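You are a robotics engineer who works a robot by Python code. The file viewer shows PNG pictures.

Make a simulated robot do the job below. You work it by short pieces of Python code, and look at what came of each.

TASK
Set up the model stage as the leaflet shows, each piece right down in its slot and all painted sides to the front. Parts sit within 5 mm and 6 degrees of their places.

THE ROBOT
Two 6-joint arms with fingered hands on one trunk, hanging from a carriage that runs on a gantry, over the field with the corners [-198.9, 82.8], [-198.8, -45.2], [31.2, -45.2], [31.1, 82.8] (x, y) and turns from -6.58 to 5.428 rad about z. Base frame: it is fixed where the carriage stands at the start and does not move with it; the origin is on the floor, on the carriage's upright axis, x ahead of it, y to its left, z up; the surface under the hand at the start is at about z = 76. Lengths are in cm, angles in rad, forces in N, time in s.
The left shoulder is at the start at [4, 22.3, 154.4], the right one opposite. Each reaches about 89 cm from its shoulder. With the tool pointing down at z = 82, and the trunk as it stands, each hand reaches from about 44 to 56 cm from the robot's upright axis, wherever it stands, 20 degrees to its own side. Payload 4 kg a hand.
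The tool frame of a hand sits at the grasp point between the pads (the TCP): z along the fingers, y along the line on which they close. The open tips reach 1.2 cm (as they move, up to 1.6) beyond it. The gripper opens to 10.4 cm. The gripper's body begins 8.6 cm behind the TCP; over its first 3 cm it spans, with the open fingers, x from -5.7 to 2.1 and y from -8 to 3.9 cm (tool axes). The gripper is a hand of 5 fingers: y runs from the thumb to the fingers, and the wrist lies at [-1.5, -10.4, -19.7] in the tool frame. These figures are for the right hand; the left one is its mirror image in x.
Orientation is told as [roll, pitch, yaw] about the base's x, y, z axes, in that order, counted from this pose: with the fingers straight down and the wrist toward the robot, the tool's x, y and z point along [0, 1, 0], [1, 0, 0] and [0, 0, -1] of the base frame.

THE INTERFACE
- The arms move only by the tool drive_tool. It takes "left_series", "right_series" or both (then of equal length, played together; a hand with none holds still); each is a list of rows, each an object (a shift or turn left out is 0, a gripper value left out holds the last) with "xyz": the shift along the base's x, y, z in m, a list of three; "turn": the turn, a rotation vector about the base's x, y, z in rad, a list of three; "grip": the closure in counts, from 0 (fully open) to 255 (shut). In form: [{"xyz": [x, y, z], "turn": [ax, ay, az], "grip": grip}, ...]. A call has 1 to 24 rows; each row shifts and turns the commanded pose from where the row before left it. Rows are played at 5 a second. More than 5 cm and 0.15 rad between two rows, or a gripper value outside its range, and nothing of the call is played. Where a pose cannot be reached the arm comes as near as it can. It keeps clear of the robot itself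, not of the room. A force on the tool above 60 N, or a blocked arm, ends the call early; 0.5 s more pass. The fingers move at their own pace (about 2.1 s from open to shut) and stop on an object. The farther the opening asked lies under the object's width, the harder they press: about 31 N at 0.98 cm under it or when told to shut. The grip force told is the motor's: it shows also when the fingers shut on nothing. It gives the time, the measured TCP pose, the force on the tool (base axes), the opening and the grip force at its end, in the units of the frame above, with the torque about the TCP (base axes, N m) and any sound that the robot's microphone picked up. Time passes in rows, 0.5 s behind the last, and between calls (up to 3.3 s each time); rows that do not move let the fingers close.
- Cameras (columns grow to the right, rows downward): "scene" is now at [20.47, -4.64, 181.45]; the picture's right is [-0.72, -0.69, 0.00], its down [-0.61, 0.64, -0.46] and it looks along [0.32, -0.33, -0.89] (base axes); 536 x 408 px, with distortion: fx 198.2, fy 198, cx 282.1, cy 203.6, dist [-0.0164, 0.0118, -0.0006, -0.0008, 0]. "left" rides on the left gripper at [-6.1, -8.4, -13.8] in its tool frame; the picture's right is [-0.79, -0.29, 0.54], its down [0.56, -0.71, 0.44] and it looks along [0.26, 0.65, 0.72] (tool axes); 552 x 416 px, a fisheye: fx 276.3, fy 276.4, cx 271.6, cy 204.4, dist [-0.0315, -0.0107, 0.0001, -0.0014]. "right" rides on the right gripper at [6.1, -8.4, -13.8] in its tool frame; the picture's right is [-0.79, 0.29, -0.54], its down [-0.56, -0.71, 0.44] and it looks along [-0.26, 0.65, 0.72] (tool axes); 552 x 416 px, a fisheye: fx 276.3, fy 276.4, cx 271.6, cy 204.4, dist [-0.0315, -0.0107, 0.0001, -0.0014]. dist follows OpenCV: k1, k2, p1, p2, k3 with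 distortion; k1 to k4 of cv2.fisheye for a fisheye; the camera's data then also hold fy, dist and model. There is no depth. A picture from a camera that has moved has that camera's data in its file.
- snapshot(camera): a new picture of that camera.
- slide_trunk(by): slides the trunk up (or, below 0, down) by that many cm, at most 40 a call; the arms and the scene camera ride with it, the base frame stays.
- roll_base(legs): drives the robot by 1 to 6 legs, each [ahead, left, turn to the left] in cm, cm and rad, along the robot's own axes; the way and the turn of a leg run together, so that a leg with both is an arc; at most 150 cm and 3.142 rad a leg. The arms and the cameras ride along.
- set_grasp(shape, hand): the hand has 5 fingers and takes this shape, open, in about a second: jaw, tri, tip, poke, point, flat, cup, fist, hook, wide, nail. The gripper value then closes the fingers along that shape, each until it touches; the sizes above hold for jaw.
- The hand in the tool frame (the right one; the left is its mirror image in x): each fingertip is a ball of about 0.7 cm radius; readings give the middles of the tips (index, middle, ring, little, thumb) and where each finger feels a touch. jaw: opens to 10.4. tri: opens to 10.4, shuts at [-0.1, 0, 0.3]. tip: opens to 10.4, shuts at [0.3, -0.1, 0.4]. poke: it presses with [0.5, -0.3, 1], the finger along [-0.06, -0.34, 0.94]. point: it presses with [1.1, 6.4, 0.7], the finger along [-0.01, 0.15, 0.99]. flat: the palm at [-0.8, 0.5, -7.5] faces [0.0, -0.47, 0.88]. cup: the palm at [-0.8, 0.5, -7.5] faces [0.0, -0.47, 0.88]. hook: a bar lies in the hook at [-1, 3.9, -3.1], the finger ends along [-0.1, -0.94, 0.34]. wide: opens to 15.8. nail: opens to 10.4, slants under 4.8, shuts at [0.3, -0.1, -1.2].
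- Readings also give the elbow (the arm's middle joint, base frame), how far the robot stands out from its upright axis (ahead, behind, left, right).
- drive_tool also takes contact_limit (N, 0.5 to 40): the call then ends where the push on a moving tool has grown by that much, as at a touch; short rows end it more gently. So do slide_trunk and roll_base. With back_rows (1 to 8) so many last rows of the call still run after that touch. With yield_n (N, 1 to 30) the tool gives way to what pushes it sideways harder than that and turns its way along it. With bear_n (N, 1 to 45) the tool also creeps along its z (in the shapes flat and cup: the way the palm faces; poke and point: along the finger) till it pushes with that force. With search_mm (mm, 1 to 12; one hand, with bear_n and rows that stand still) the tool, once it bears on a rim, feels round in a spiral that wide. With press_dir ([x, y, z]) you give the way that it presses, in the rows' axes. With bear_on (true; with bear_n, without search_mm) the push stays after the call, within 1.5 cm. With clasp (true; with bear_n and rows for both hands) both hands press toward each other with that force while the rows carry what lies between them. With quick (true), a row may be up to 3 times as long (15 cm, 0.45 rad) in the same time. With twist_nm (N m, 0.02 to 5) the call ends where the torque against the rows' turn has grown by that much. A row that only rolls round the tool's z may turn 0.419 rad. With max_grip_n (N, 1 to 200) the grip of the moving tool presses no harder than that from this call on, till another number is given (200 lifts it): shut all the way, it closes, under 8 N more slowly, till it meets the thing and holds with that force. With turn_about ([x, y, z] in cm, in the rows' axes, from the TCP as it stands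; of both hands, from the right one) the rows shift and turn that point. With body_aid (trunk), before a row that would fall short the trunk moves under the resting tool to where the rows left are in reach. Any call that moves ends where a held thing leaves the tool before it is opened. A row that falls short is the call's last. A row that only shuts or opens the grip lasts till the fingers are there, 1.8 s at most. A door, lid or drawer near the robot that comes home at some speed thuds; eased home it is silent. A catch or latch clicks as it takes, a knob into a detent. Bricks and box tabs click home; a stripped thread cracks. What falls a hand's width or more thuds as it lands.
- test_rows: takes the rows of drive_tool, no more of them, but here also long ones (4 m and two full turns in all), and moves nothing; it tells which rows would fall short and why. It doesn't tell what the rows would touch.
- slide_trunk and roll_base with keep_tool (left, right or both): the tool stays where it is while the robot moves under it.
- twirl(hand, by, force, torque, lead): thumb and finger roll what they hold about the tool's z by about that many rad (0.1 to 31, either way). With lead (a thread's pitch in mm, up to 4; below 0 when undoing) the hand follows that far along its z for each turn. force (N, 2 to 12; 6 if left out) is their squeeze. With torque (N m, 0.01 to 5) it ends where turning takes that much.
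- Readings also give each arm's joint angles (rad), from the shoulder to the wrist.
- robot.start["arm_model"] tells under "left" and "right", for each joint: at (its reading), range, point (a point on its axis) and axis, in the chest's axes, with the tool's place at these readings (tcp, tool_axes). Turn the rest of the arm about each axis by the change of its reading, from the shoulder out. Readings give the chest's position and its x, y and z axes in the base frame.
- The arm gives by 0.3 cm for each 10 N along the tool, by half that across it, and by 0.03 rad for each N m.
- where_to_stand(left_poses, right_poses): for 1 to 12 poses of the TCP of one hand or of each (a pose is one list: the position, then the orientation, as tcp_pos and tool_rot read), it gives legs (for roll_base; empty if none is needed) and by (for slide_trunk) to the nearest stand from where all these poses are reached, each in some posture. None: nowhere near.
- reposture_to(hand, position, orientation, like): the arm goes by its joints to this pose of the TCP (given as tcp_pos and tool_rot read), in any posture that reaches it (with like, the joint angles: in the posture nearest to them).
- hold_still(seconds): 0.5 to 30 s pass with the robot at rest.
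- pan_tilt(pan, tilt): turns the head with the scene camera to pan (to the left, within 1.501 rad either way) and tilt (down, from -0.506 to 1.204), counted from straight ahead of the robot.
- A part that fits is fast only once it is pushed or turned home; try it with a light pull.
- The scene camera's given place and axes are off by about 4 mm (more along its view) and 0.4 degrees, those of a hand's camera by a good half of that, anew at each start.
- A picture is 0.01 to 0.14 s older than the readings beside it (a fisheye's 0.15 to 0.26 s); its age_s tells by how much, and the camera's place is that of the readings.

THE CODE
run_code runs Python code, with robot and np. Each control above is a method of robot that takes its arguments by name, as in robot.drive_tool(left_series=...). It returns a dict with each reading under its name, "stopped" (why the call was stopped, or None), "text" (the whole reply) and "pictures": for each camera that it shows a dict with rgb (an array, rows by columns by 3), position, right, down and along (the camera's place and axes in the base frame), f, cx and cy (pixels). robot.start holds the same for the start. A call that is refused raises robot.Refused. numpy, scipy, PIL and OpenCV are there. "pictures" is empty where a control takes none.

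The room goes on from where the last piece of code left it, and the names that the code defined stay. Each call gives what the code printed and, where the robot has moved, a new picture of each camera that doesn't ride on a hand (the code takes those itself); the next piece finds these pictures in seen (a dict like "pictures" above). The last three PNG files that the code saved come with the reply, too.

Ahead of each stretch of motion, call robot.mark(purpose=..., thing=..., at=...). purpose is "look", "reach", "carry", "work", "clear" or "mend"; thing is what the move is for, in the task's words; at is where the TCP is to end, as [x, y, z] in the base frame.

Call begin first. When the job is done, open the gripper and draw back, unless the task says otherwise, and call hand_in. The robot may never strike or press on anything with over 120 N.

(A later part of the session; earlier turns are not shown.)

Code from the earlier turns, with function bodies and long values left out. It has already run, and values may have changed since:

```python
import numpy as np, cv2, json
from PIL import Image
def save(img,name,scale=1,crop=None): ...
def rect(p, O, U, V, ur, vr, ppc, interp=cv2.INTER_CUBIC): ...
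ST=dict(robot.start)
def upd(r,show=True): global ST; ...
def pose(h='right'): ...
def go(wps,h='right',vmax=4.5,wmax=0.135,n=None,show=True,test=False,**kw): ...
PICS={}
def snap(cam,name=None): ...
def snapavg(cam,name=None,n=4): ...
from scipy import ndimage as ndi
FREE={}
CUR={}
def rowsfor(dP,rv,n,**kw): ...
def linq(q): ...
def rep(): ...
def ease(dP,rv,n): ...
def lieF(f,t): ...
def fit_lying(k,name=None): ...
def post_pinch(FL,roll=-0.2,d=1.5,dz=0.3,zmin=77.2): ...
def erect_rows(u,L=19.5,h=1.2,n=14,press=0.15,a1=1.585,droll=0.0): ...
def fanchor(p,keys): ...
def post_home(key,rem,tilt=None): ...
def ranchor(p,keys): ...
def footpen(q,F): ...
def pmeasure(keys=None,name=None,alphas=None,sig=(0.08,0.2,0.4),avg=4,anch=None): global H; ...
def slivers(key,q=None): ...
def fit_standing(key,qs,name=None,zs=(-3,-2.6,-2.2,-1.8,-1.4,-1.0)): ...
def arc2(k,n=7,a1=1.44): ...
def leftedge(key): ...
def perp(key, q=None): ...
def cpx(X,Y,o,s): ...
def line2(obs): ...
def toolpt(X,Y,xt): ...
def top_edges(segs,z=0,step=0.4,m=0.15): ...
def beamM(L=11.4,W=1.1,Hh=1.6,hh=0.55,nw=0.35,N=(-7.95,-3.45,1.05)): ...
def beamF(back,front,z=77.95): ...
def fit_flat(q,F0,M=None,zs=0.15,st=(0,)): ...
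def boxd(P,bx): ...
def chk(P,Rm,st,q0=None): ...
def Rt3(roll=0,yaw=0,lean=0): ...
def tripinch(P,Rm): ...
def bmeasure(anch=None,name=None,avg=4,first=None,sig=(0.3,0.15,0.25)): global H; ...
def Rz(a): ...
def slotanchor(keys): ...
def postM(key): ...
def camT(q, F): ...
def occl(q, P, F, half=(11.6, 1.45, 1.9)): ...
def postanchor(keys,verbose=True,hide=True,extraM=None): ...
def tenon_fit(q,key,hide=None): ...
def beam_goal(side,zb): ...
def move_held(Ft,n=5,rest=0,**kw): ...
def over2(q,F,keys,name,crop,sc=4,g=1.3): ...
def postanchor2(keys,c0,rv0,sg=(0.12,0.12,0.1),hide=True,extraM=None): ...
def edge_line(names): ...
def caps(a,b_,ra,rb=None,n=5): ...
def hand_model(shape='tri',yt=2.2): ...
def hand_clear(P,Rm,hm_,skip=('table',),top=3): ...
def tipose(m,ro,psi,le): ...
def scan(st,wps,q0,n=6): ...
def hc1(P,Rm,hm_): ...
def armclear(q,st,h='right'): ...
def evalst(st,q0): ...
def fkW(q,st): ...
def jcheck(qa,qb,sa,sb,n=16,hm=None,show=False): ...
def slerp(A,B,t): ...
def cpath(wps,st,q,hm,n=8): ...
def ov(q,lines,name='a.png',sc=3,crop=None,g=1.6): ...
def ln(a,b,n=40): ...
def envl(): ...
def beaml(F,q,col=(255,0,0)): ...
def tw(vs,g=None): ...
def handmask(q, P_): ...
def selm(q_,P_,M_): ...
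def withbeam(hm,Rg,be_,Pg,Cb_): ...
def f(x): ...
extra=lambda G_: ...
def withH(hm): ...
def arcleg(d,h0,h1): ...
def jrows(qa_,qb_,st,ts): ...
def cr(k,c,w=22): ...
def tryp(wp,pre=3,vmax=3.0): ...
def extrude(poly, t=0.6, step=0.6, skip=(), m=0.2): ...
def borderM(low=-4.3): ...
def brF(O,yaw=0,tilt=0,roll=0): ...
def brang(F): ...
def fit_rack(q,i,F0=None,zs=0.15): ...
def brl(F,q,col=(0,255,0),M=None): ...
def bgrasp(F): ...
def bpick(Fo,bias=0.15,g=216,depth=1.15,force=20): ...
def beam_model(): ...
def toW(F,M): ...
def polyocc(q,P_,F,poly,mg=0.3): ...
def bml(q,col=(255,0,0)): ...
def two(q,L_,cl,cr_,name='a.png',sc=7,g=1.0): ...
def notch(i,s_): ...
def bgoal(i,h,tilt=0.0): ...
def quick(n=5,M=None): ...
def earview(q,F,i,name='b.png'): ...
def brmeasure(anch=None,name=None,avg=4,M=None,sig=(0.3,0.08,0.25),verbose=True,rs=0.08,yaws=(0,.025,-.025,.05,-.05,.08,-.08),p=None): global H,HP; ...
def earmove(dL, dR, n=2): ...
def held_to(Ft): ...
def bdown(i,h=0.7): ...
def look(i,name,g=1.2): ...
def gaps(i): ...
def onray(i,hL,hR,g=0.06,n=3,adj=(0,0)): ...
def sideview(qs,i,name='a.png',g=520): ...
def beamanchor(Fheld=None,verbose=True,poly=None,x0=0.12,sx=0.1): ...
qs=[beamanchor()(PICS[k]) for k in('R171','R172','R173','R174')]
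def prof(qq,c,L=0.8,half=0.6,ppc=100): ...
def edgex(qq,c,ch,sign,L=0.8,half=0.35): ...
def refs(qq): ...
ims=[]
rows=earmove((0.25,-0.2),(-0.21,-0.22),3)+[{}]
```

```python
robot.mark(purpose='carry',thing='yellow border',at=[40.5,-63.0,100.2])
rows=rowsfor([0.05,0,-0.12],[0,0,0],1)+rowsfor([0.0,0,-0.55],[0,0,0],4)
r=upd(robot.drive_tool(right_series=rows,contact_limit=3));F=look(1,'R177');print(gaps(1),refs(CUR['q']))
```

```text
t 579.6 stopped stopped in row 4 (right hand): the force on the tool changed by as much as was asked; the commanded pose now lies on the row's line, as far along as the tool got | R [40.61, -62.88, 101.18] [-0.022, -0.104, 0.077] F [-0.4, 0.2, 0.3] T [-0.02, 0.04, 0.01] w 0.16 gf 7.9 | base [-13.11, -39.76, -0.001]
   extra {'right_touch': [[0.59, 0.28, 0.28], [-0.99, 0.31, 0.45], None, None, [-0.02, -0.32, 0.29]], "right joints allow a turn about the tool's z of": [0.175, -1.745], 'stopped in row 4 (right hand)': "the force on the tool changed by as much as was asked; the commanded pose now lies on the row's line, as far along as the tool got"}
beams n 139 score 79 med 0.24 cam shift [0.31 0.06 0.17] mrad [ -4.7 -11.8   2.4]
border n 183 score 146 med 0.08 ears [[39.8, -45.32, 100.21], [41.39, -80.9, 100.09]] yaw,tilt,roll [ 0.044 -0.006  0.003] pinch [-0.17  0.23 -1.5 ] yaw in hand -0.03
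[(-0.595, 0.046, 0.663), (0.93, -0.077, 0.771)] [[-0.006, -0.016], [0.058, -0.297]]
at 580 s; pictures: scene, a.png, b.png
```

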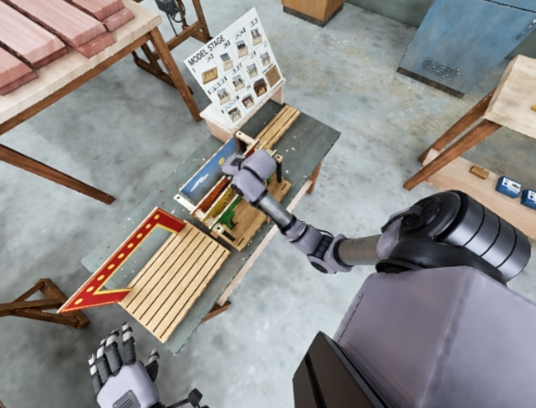

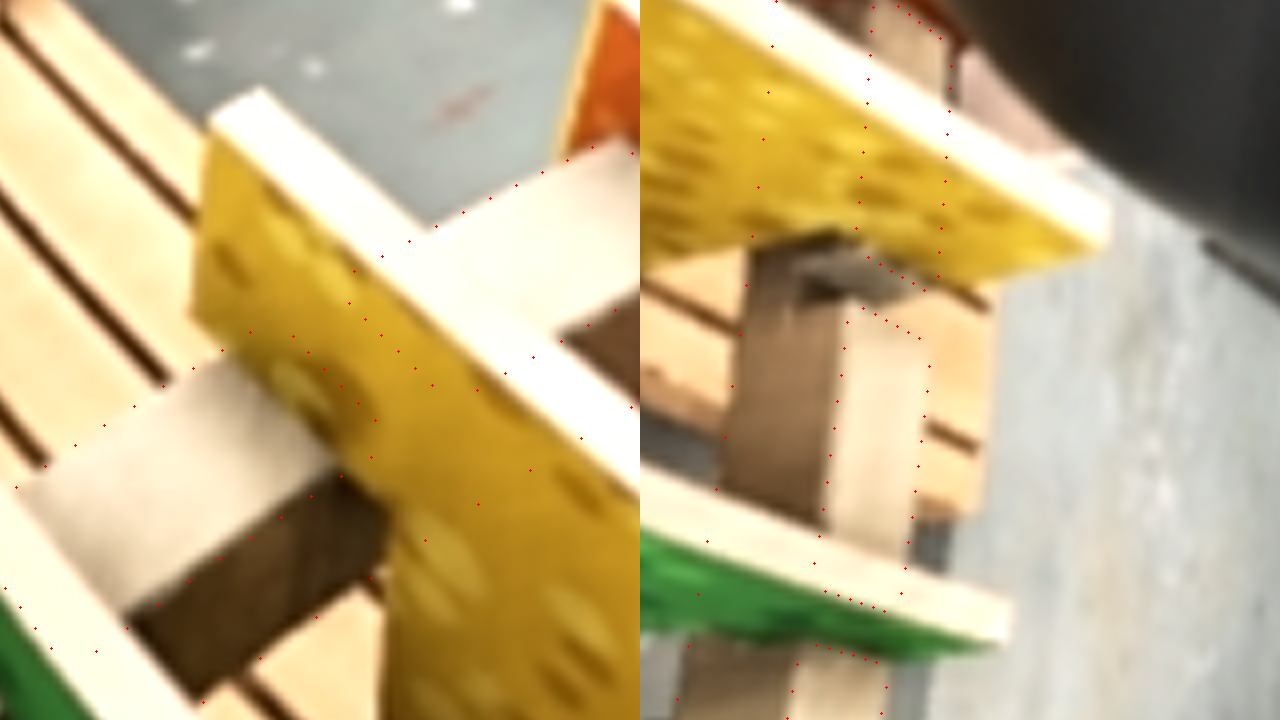

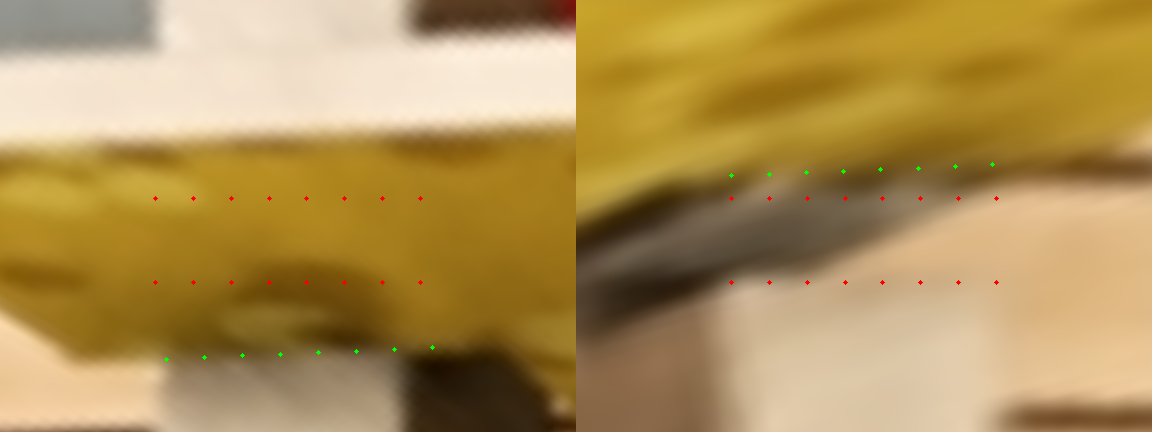

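```python
robot.mark(purpose='mend',thing='yellow border',at=[40.5,-63.0,100.2])
rows=[{},{}]+earmove((0,0.45),(0.0,0.45),2)+earmove((0.55,0),(-0.98,0),4)+[{},{}]
rows[2]['xyz'][1]+=0.001
r=upd(robot.drive_tool(right_series=rows,max_grip_n=4));F=look(1,'R178');print(gaps(1),refs(CUR['q']),ST['right_fingertips'])
```

```text
t 581.6 stopped None | R [40.31, -62.85, 101.51] [-0.014, -0.111, 0.032] F [0.3, -0.4, 0.0] T [-0.03, 0.03, 0.02] w 0.13 gf 3.7 | base [-13.11, -39.76, -0.001]
   extra {'left_mean force': [-0.16, -0.15, -0.01], 'right_mean force': [0.19, 0.29, -0.94], 'right_touch': [[0.61, 0.22, 0.45], [-0.92, 0.16, 0.46], None, None, [-0.01, -0.41, 0.32]], "right joints allow a turn about the tool's z of": [0.0, -1.745]}
beams n 136 score 74 med 0.28 cam shift [0.04 0.   0.09] mrad [ -4.4 -11.3   1.6]
border n 178 score 145 med 0.08 ears [[40.19, -45.13, 100.81], [40.37, -80.75, 100.26]] yaw,tilt,roll [0.004 0.005 0.016] pinch [-0.02 -0.13 -1.66] yaw in hand -0.025
[(0.211, 0.636, 0.705), (0.033, 0.086, 0.691)] [[-0.039, -0.044], [0.017, 0.189]] [[0.57, 0.8, 0.44], [-1.01, 0.8, 0.42], [-2.64, -0.47, -6.32], [-4.29, -0.78, -6.83], [0.0, -0.98, 0.35]]
at 582 s; pictures: scene, a.png, b.png
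```

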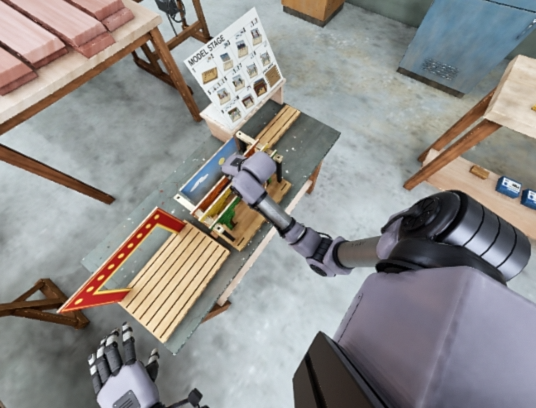

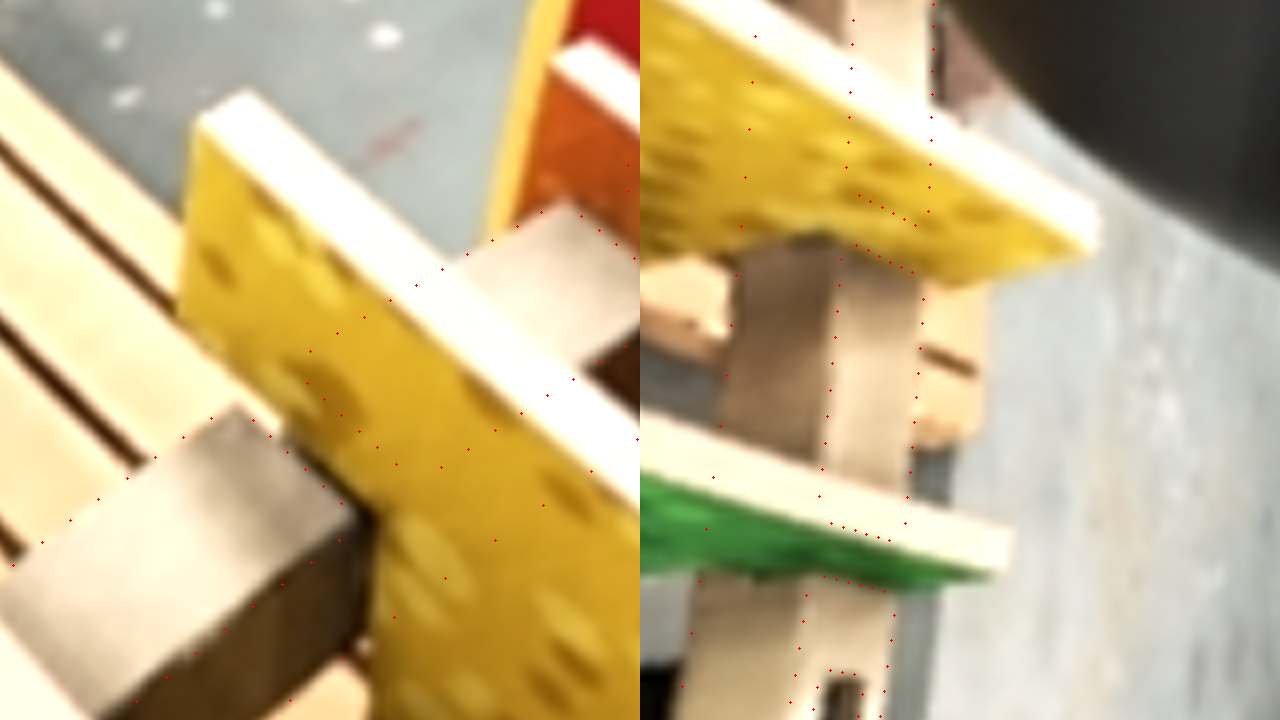

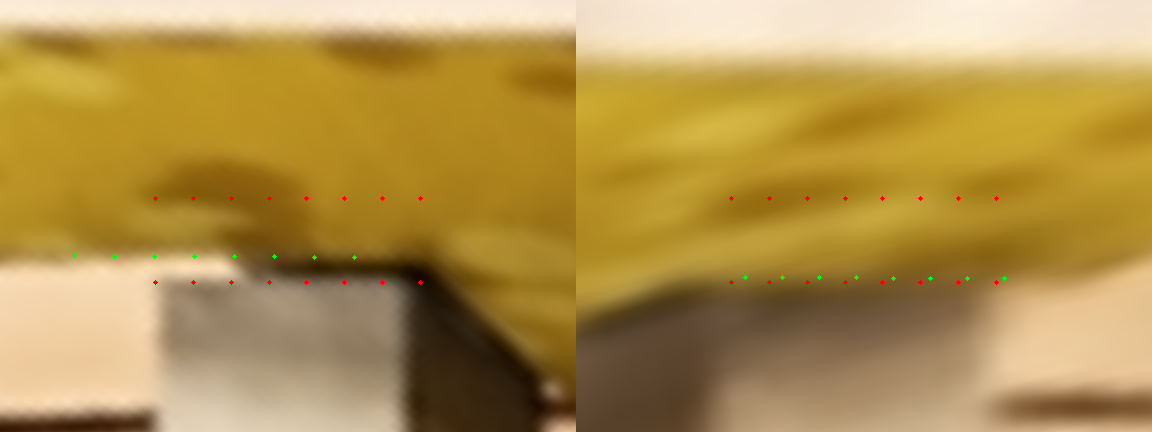

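```python
robot.mark(purpose='carry',thing='yellow border',at=[40.5,-63.0,100.2])
rows=rowsfor([0.15,0,-0.03],[0,0,0],1)+rowsfor([0.02,0,-0.4],[0,0,0],3)
r=upd(robot.drive_tool(right_series=rows));F=look(1,'R179');print(gaps(1),refs(CUR['q']))
```

```text
t 582.6 stopped None | R [40.52, -62.7, 101.21] [-0.015, -0.111, 0.032] F [-0.7, -0.2, -0.2] T [0.01, -0.01, 0.02] w 0.13 gf 3.8 | base [-13.11, -39.76, -0.001]
   extra {'right_touch': [[0.56, 0.24, 0.39], [-0.98, 0.18, 0.43], None, None, [-0.04, -0.36, 0.32]], "right joints allow a turn about the tool's z of": [0.0, -1.745]}
beams n 130 score 72 med 0.25 cam shift [0.1  0.02 0.27] mrad [-3.7 -8.8  1.9]
border n 179 score 144 med 0.09 ears [[40.36, -45.17, 100.62], [40.58, -80.78, 100.12]] yaw,tilt,roll [0.005 0.005 0.014] pinch [-0.22 -0.02 -1.6 ] yaw in hand -0.024
[(0.26, 0.451, 0.705), (0.146, -0.055, 0.695)] [[-0.044, -0.048], [0.025, -0.234]]
at 583 s; pictures: scene, a.png, b.png
```

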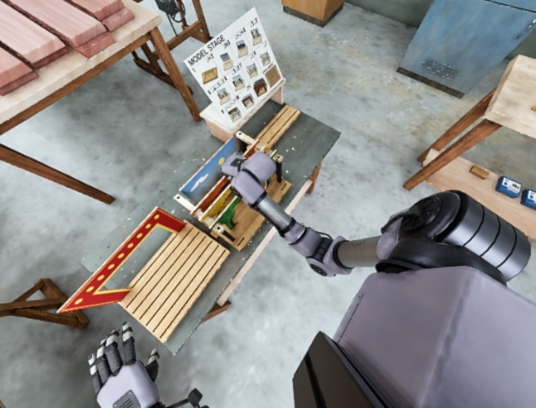

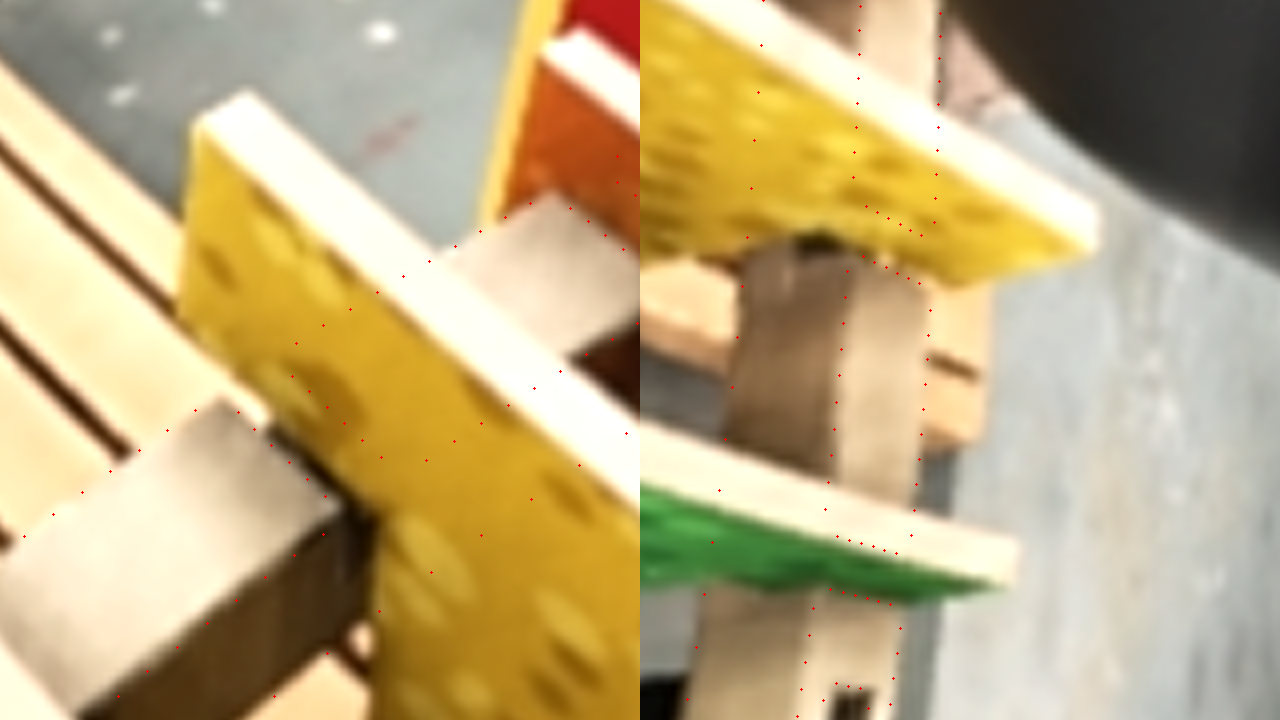

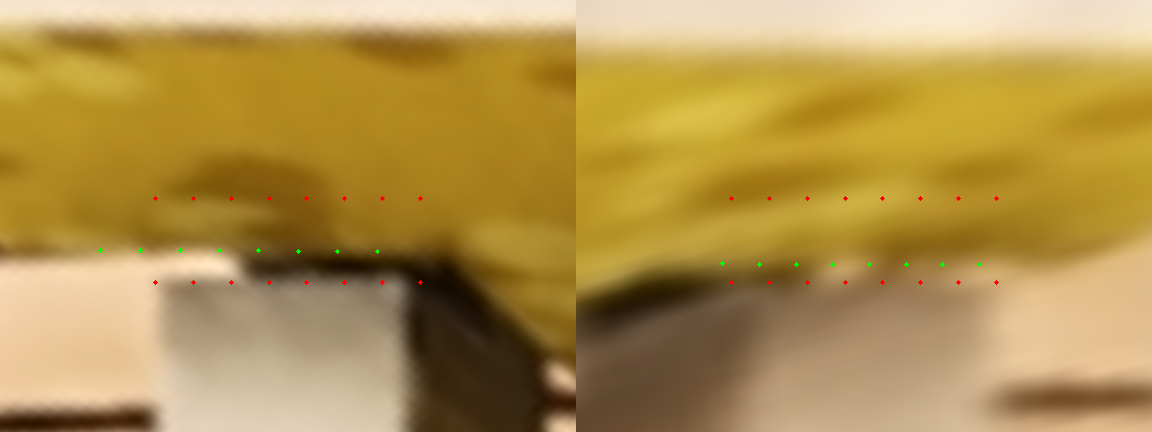

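```python
rows=rowsfor([-0.07,0,0.0],[0,0,0],1)+[{}]+rowsfor([0.0,0,-0.33],[0,0,0],3)
r=upd(robot.drive_tool(right_series=rows));F=look(1,'R180');print(gaps(1),refs(CUR['q']))
```

```text
t 584.0 stopped None | R [40.57, -62.83, 100.87] [-0.015, -0.111, 0.032] F [0.2, 0.7, -0.8] T [0.01, -0.01, 0.0] w 0.13 gf 4.1 | base [-13.11, -39.76, -0.001]
   extra {'right_touch': [[0.53, 0.31, 0.53], [-1.05, 0.21, 0.39], None, None, [0.0, -0.41, 0.26]], "right joints allow a turn about the tool's z of": [0.0, -1.745]}
beams n 134 score 68 med 0.32 cam shift [ 0.03 -0.02  0.11] mrad [-3.  -9.1  2.2]
border n 183 score 146 med 0.09 ears [[40.33, -45.12, 100.19], [40.5, -80.74, 99.45]] yaw,tilt,roll [0.004 0.    0.02 ] pinch [ 0.02  0.01 -1.54] yaw in hand -0.025
[(-0.081, 0.016, 0.712), (-0.387, -0.715, 0.687)] [[-0.009, -0.037], [0.034, 0.383]]
at 584 s; pictures: scene, a.png, b.png
```

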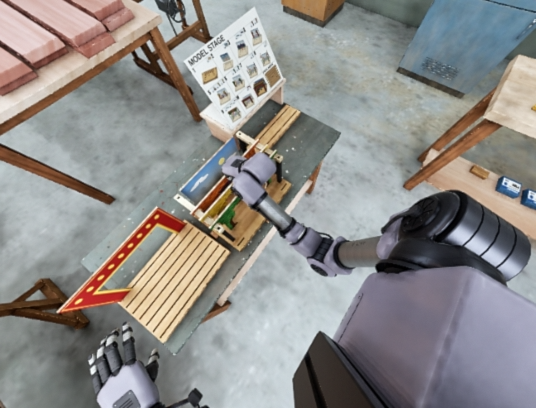

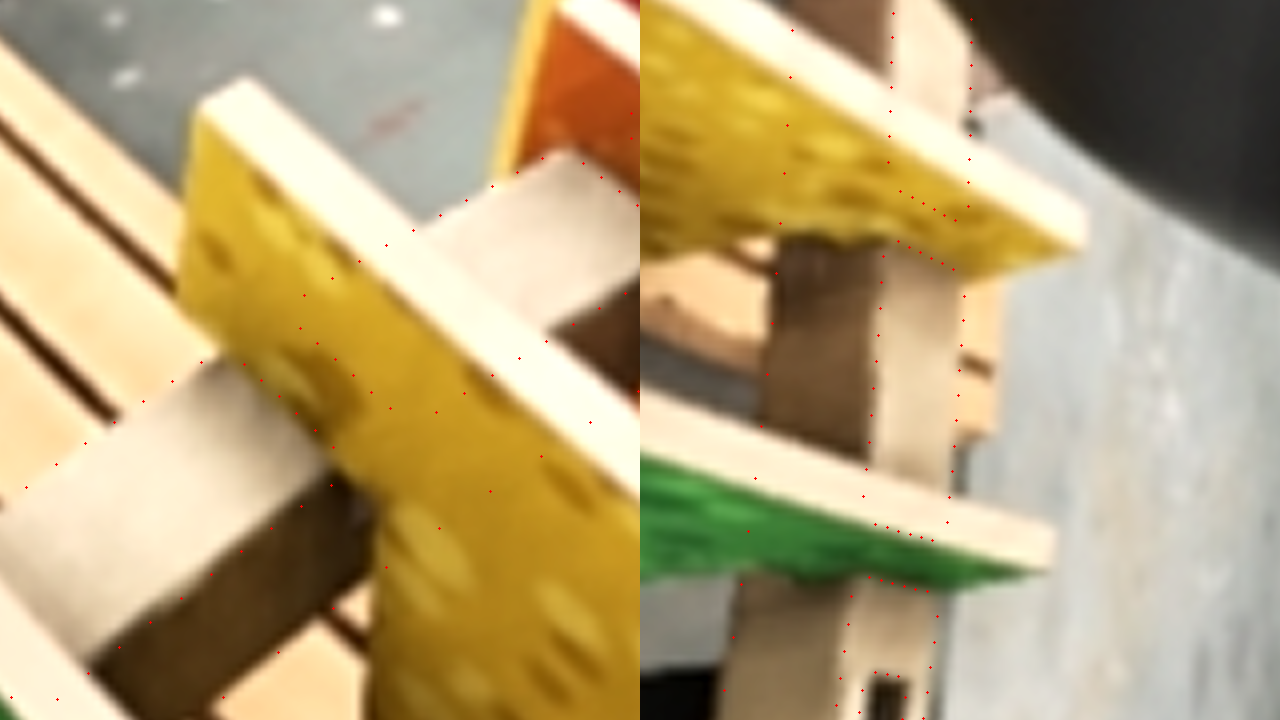

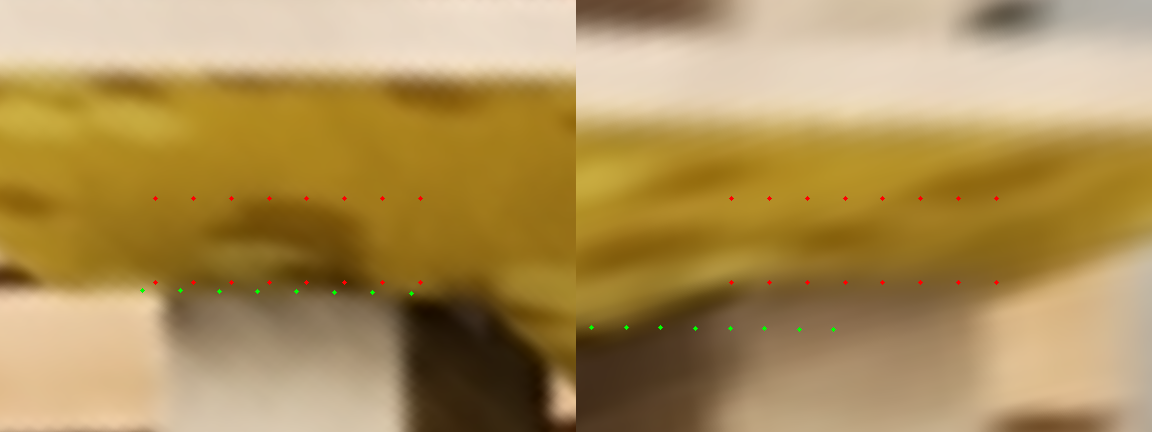

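```python
rows=earmove((0,0.35),(0.0,0.1),2)+earmove((0.16,0),(0.0,0),2)
r=upd(robot.drive_tool(right_series=rows));F=look(1,'R181');print(gaps(1),refs(CUR['q']))
```

```text
t 585.2 stopped None | R [40.54, -62.81, 101.03] [-0.011, -0.109, 0.025] F [-0.1, -0.2, 0.5] T [0.01, 0.04, 0.01] w 0.19 gf 3.8 | base [-13.11, -39.76, -0.001]
   extra {'right_touch': [[0.59, 0.24, 0.36], [-1.07, 0.24, 0.44], None, None, [-0.03, -0.4, 0.26]], "right joints allow a turn about the tool's z of": [0.0, -1.745]}
beams n 130 score 69 med 0.3 cam shift [0.11 0.07 0.11] mrad [ -3.3 -11.2   2.6]
border n 184 score 145 med 0.09 ears [[40.38, -45.19, 100.26], [40.49, -80.81, 99.62]] yaw,tilt,roll [ 0.003 -0.003  0.018] pinch [-0.18  0.01 -1.53] yaw in hand -0.019
[(0.02, 0.095, 0.7), (-0.28, -0.553, 0.676)] [[-0.027, -0.038], [0.02, 0.127]]
at 585 s; pictures: scene, a.png, b.png
```

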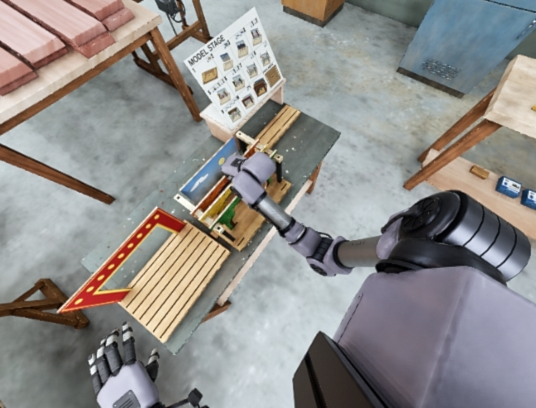

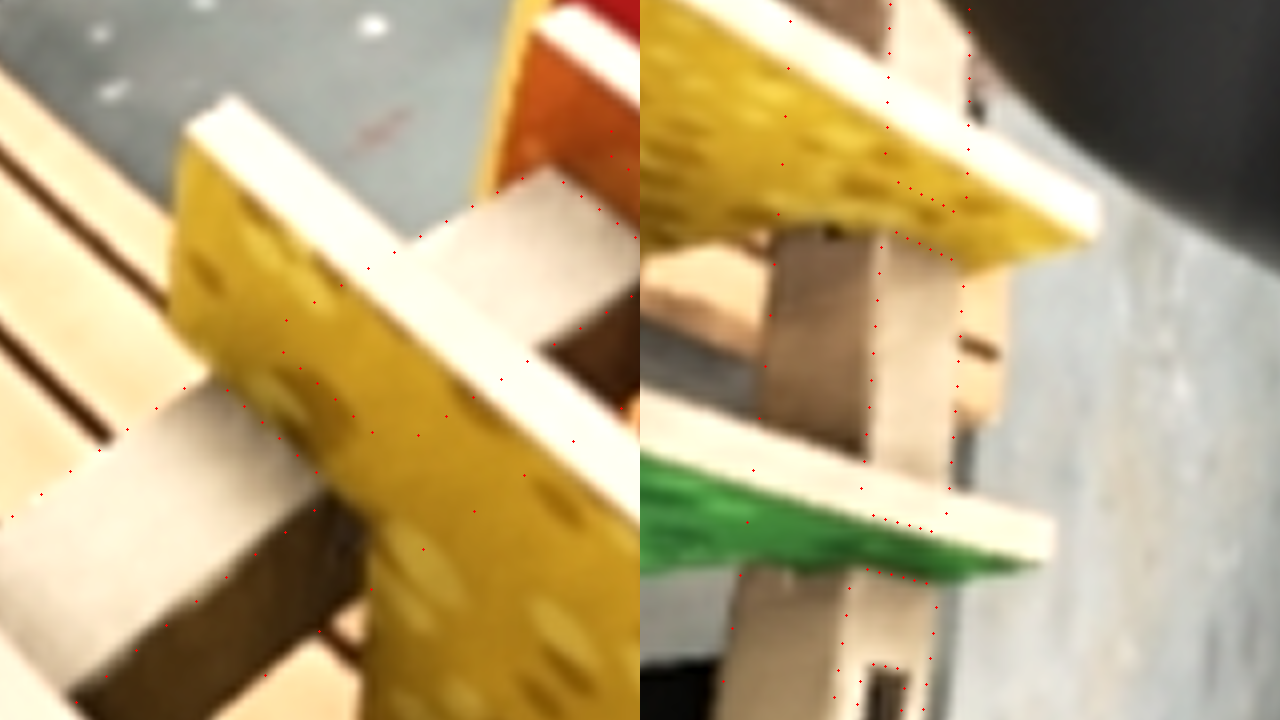

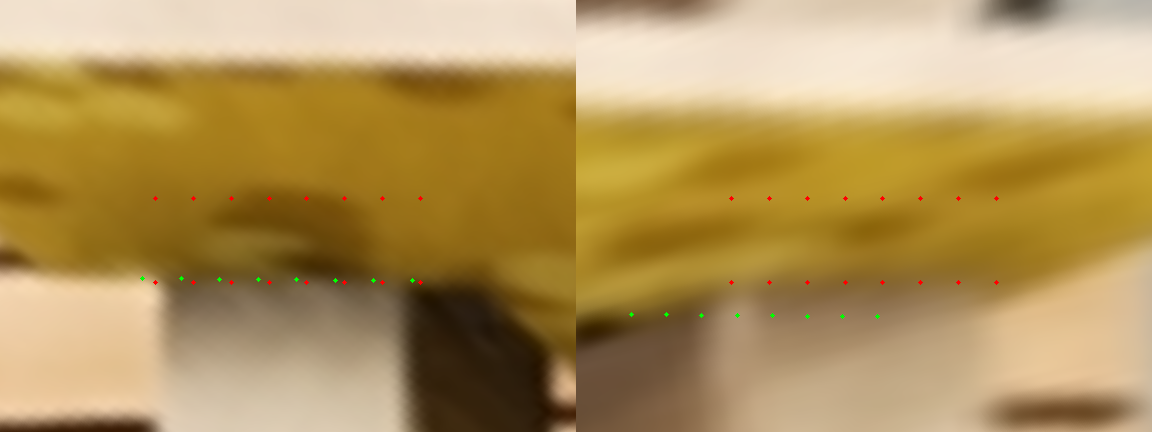

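```python
print(gaps(1))
rows=earmove((0.09,0.0),(0,0),2)
r=upd(robot.drive_tool(right_series=rows,contact_limit=1.5))
F=look(1,'R182');print(gaps(1))
```

```text
[(0.02, 0.095, 0.7), (-0.28, -0.553, 0.676)]
t 585.8 stopped None | R [40.54, -62.8, 101.04] [-0.011, -0.109, 0.025] F [-0.2, 0.8, -0.3] T [-0.02, -0.01, 0.01] w 0.24 gf 4.4 | base [-13.11, -39.76, -0.001]
   extra {'right_touch': [[0.67, 0.22, 0.36], [-0.95, 0.18, 0.33], None, None, [0.16, -0.38, 0.32]], "right joints allow a turn about the tool's z of": [0.0, -1.745]}
beams n 135 score 75 med 0.25 cam shift [0.17 0.15 0.11] mrad [ -1.5 -10.3   3.5]
border n 181 score 139 med 0.1 ears [[40.53, -45.08, 100.06], [40.48, -80.72, 99.93]] yaw,tilt,roll [-0.002  0.017  0.004] pinch [-0.16 -0.   -1.58] yaw in hand -0.023
[(0.028, -0.112, 0.696), (-0.086, -0.25, 0.685)]
at 586 s; pictures: scene, a.png, b.png
```

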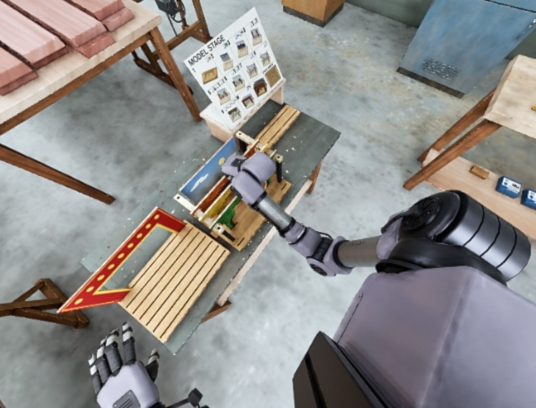

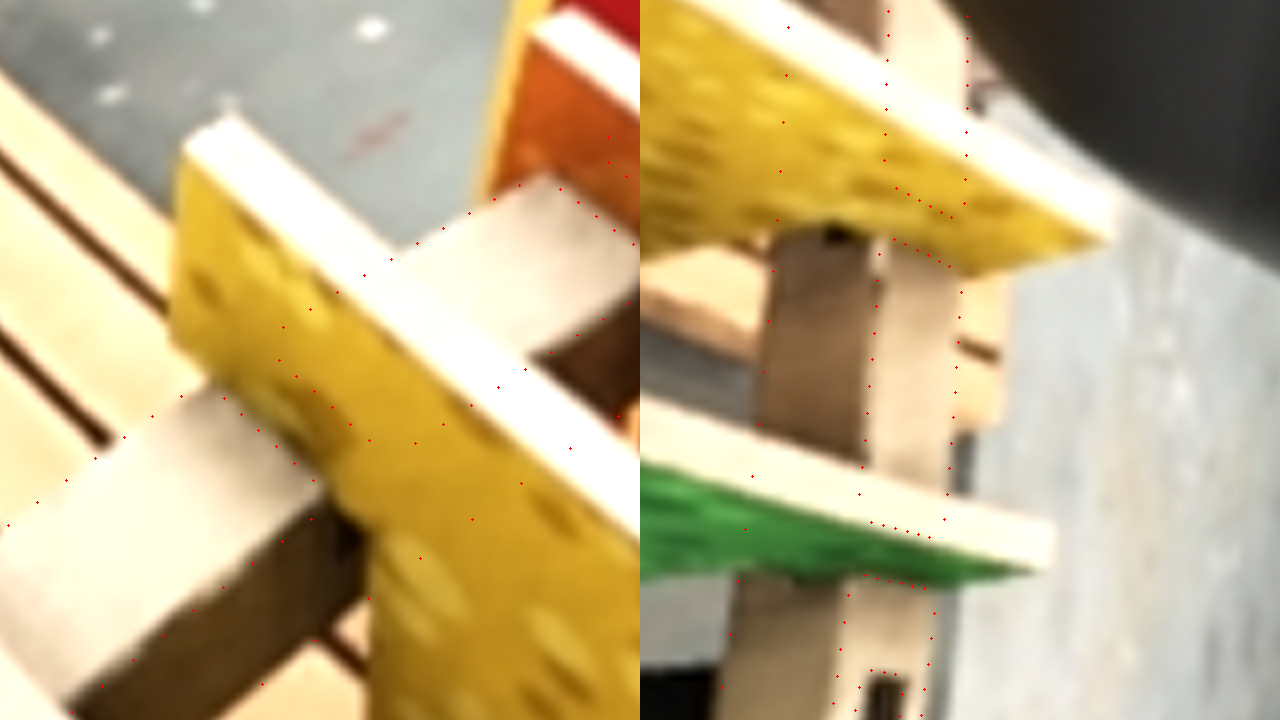

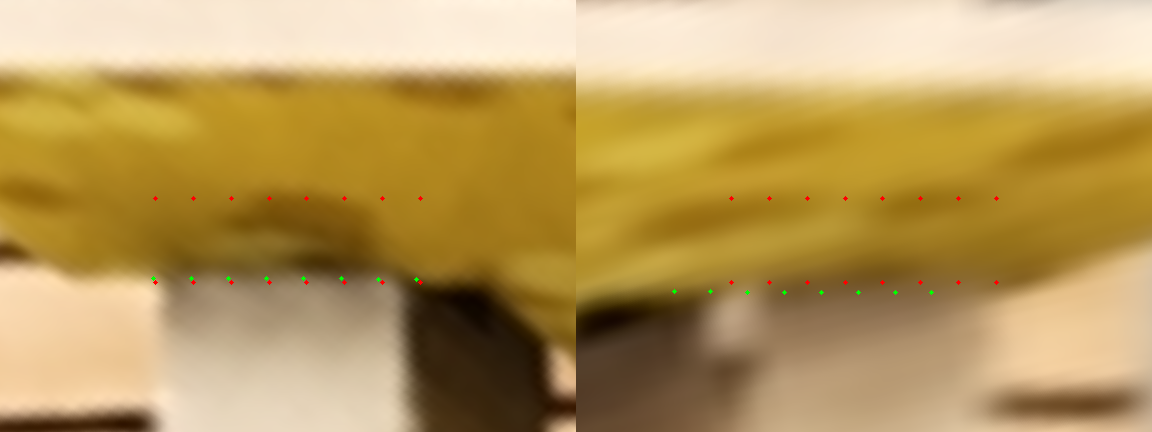

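```python
rows=earmove((0.0,-0.4),(0,-0.3),3)
r=upd(robot.drive_tool(right_series=rows,contact_limit=1.5))
F=look(1,'R183');print(gaps(1))
```

```text
t 586.8 stopped None | R [40.68, -62.81, 100.78] [-0.011, -0.109, 0.025] F [-0.6, -0.5, -1.1] T [0.0, 0.02, 0.04] w 0.26 gf 4.0 | base [-13.11, -39.76, -0.001]
   extra {'right_touch': [[0.59, 0.16, 0.37], [-0.98, 0.19, 0.32], None, None, [0.13, -0.41, 0.29]], "right joints allow a turn about the tool's z of": [0.0, -1.745]}
beams n 133 score 74 med 0.26 cam shift [0.12 0.06 0.14] mrad [-3.8 -9.5  0.9]
border n 173 score 134 med 0.08 ears [[40.46, -45.14, 99.61], [40.52, -80.78, 99.9]] yaw,tilt,roll [ 0.001  0.015 -0.008] pinch [-0.17  0.12 -1.58] yaw in hand -0.022
[(-0.344, -0.564, 0.681), (-0.064, -0.271, 0.699)]
at 587 s; pictures: scene, a.png, b.png
```

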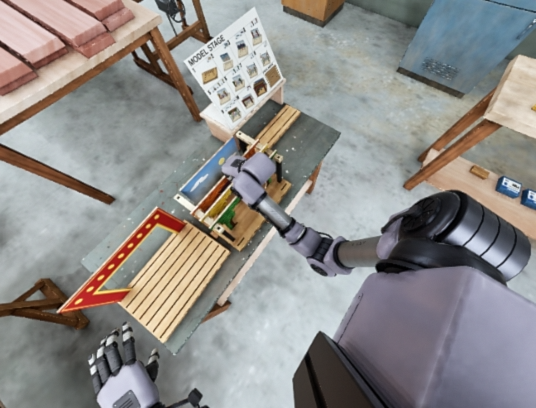

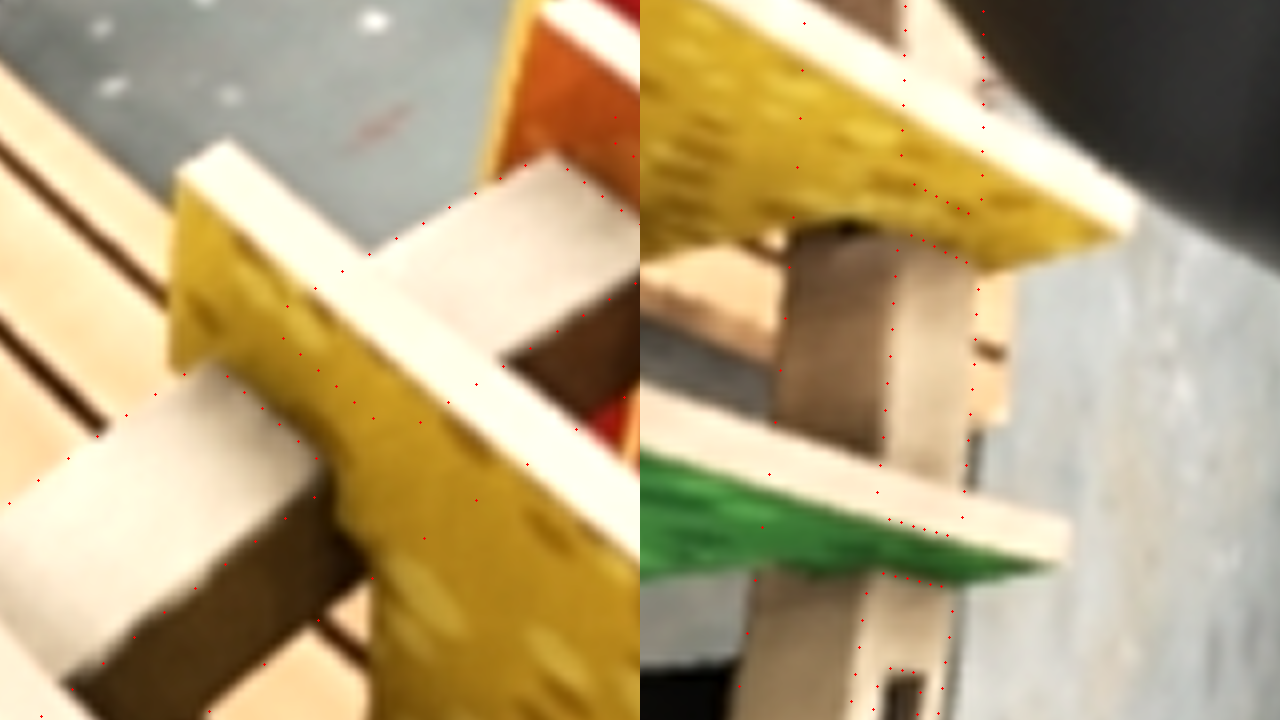

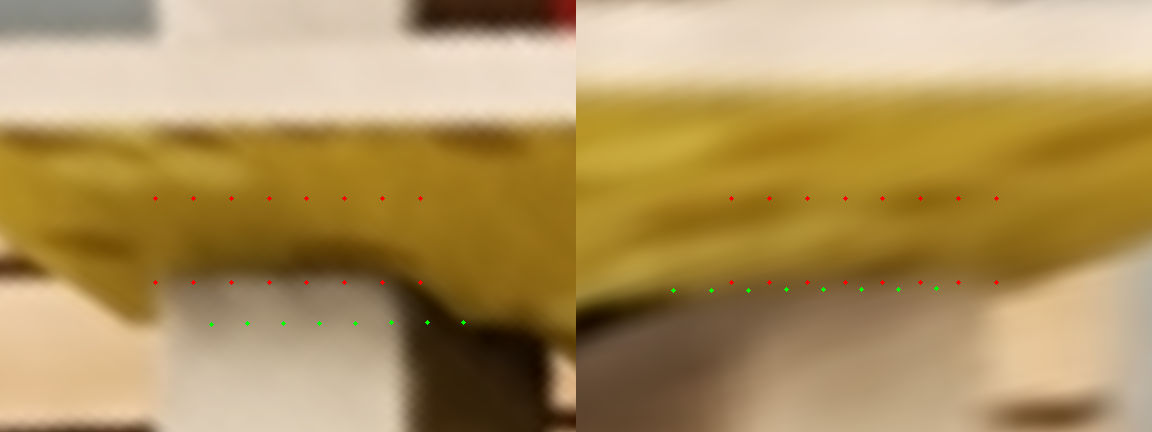

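```python
robot.mark(purpose='work',thing='yellow border',at=[40.6,-62.8,100.2])
rows=earmove((-0.05,-0.45),(-0.05,-0.7),4)
r=upd(robot.drive_tool(right_series=rows,contact_limit=2.5))
F=look(1,'R184');print(gaps(1))
```

```text
t 588.4 stopped stopped in row 4 (right hand): the force on the tool changed by as much as was asked; the commanded pose now lies on the row's line, as far along as the tool got | R [40.59, -62.85, 100.31] [-0.011, -0.109, 0.025] F [0.2, 0.3, 0.4] T [0.03, 0.0, -0.01] w 0.07 gf 3.9 | base [-13.11, -39.76, -0.001]
   extra {'right_touch': [[0.65, 0.16, 0.31], [-1.03, 0.23, 0.3], None, None, [-0.04, -0.4, 0.43]], "right joints allow a turn about the tool's z of": [0.0, -1.745], 'stopped in row 4 (right hand)': "the force on the tool changed by as much as was asked; the commanded pose now lies on the row's line, as far along as the tool got"}
beams n 129 score 66 med 0.29 cam shift [0.17 0.08 0.13] mrad [ -5.3 -12.    1.5]
border n 174 score 134 med 0.1 ears [[40.51, -45.15, 99.33], [40.5, -80.78, 99.15]] yaw,tilt,roll [-0.001  0.019  0.005] pinch [-0.14  0.03 -1.53] yaw in hand -0.024
[(-0.496, -0.845, 0.692), (-0.593, -1.023, 0.682)]
at 588 s; pictures: scene, a.png, b.png
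```

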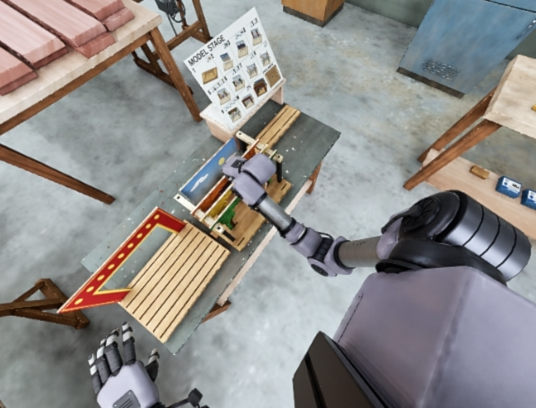

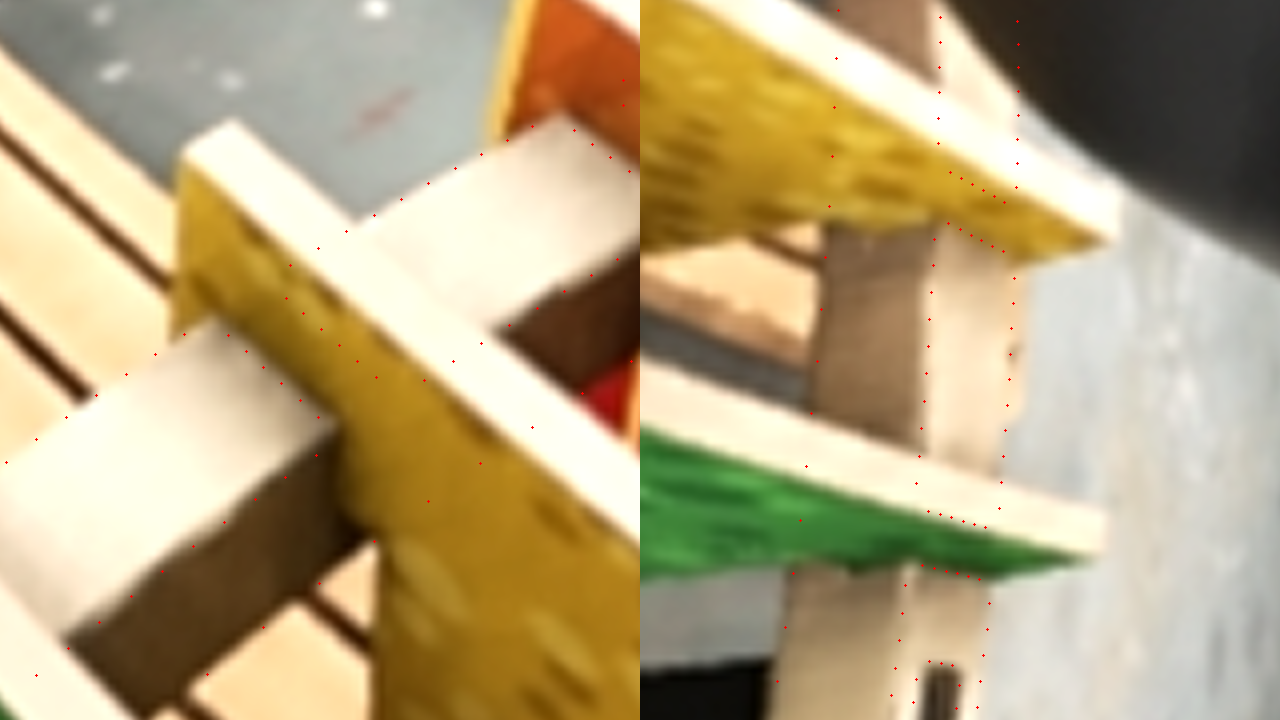

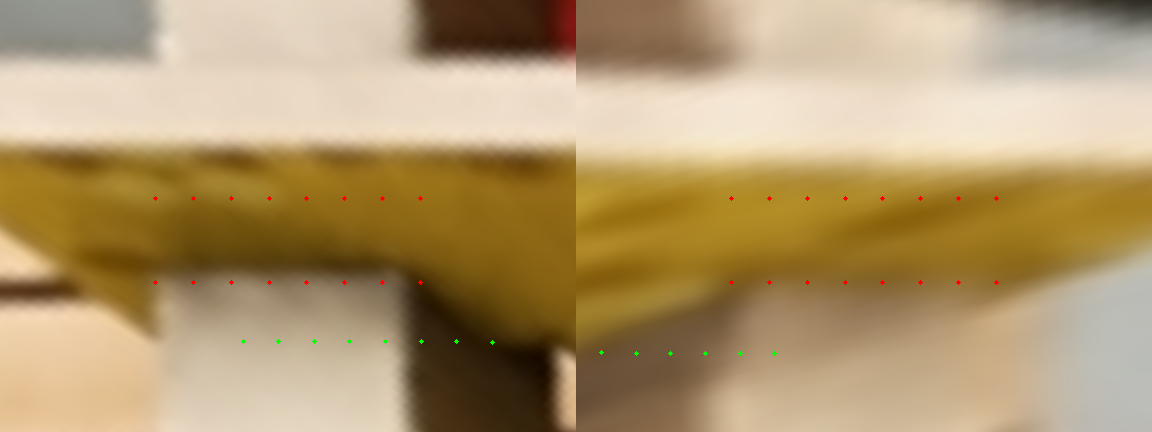

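```python
robot.mark(purpose='clear',thing='yellow border',at=[40.6,-62.85,105.6])
r=upd(robot.drive_tool(right_series=[{'xyz':[0,0,0.0006],'grip':212},{},{}]))
print(r['right_gripper_width'],r.get('right_touch'))
if r['right_gripper_width']>1.2:
    P,Rm=pose()
    go([(P+[0,0,5.2],None)],vmax=2.5,contact_limit=None) if False else go([(P+[0,0,5.2],None)],vmax=2.5)
    q=snap('right') if False else None
```

```text
t 590.2 stopped None | R [40.58, -62.86, 100.29] [-0.011, -0.109, 0.025] F [-0.1, -0.5, -0.4] T [0.01, 0.02, 0.01] w 1.51 gf 0.1 | base [-13.11, -39.76, -0.001]
   extra {'left_mean force': [-0.03, -0.02, -0.02], 'right_mean force': [0.18, -0.13, 0.26], "right joints allow a turn about the tool's z of": [0.0, -1.745]}
1.51 None
t 591.5 stopped None | R [40.62, -62.66, 105.52] [-0.011, -0.109, 0.025] F [-0.3, -0.3, 0.2] T [0.0, 0.0, 0.01] w 1.51 gf 0.1 | base [-13.11, -39.76, -0.001]
   extra {"right joints allow a turn about the tool's z of": [0.0, -1.571]}
at 591 s; pictures: scene
```

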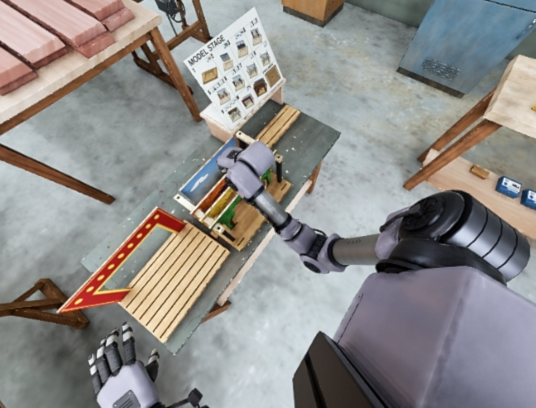

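```python
q=snapavg('right','R185');save(q['rgb'],'a.png',2)
save(PICS['R169']['rgb'],'b.png',2)
save(PICS['R135']['rgb'],'c.png',2)
print(list(PICS.keys()))
for k in ['R134','R135','R147','R167','R169']: print(k,np.round(PICS[k]['position'],1),PICS[k]['tcp'][0])
print({k:np.round(v,2) for k,v in FREE.items() if k.startswith('dot')})
```

```text
['R0', 'S0', 'R1', 'S1', 'R2', 'L1', 'R3', 'S1b', 'L2', 'L3', 'R4', 'R5', 'L4', 'R6', 'R7', 'R8', 'L8', 'R9', 'R10', 'R11', 'R12', 'R13', 'R14', 'R15', 'R16', 'R17', 'R18', 'R19', 'R20', 'R21', 'R22', 'R23', 'R24', 'R25', 'R26', 'R27', 'R28', 'R29', 'R30', 'R31', 'R32', 'R33', 'R34', 'R35', 'R36', 'R37', 'R38', 'R39', 'R40', 'R41', 'R42', 'R43', 'R44', 'R45', 'R46', 'R47', 'R48', 'R49', 'R50', 'R51', 'R52', 'R53', 'R54', 'R55', 'R56', 'R57', 'R58', 'R59', 'R60', 'R61', 'R62', 'R63', 'R64', 'R65', 'R66', 'R67', 'R68', 'R69', 'R70', 'R71', 'R72', 'R73', 'R74', 'R75', 'R76', 'R77', 'R78', 'R79', 'R80', 'R81', 'R82', 'R83', 'R84', 'R85', 'R86', 'R87', 'R88', 'R89', 'R90', 'R91', 'R92', 'R93', 'R94', 'R95', 'R96', 'R97', 'R98', 'R99', 'R100', 'R101', 'R102', 'R103', 'R104', 'L9', 'R105', 'R106', 'R107', 'R108', 'R109', 'R110', 'R111', 'R112', 'S200', 'R113', 'R114', 'R115', 'R116', 'S201', 'R117', 'S202', 'R118', 'S203', 'R119', 'R120', 'R121', 'S204', 'R122', 'S205', 'R123', 'S206', 'R124', 'R125', 'R126', 'R127', 'R128', 'R129', 'R130', 'R131', 'R132', 'R133', 'R134', 'R135', 'R136', 'R137', 'R138', 'R139', 'R140', 'R141', 'R142', 'R143', 'R144', 'R145', 'R146', 'R147', 'R148', 'R149', 'R150', 'R151', 'R152', 'R153', 'R154', 'R155', 'R156', 'R157', 'R158', 'R159', 'R160', 'R161', 'R162', 'R163', 'R164', 'R165', 'R166', 'R167', 'R168', 'R169', 'R170', 'R171', 'R172', 'R173', 'R174', 'R175', 'R176', 'R177', 'R178', 'R179', 'R180', 'R181',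 'R182', 'R183', 'R184', 'R185']
R134 [ 32.  -15.  118.1] [ 42.9  -20.13 105.54]
R135 [ 33.8 -13.9  98. ] [ 44.63 -19.06  85.47]
R147 [ 30.2 -14.6 118.1] [ 40.51 -20.13 105.25]
R167 [ 26.5 -14.9 118. ] [ 36.98 -20.22 105.28]
R169 [ 30.2 -13.7 120.8] [ 40.52 -19.31 108.03]
{'dot0': array([54.09, -2.67, 99.2 ]), 'dot1': array([54.26, -6.75, 99.21]), 'dot2': array([ 54.42, -10.83,  99.22]), 'dot3': array([ 54.58, -14.92,  99.23]), 'dot4': array([ 54.73, -19.  ,  99.24]), 'dot5': array([ 54.9 , -23.09,  99.25]), 'dot6': array([ 55.05, -27.17,  99.26]), 'dot7': array([ 55.22, -31.27,  99.26]), 'dot8': array([ 55.36, -35.34,  99.28])}
at 591 s; pictures: a.png, b.png, c.png
```

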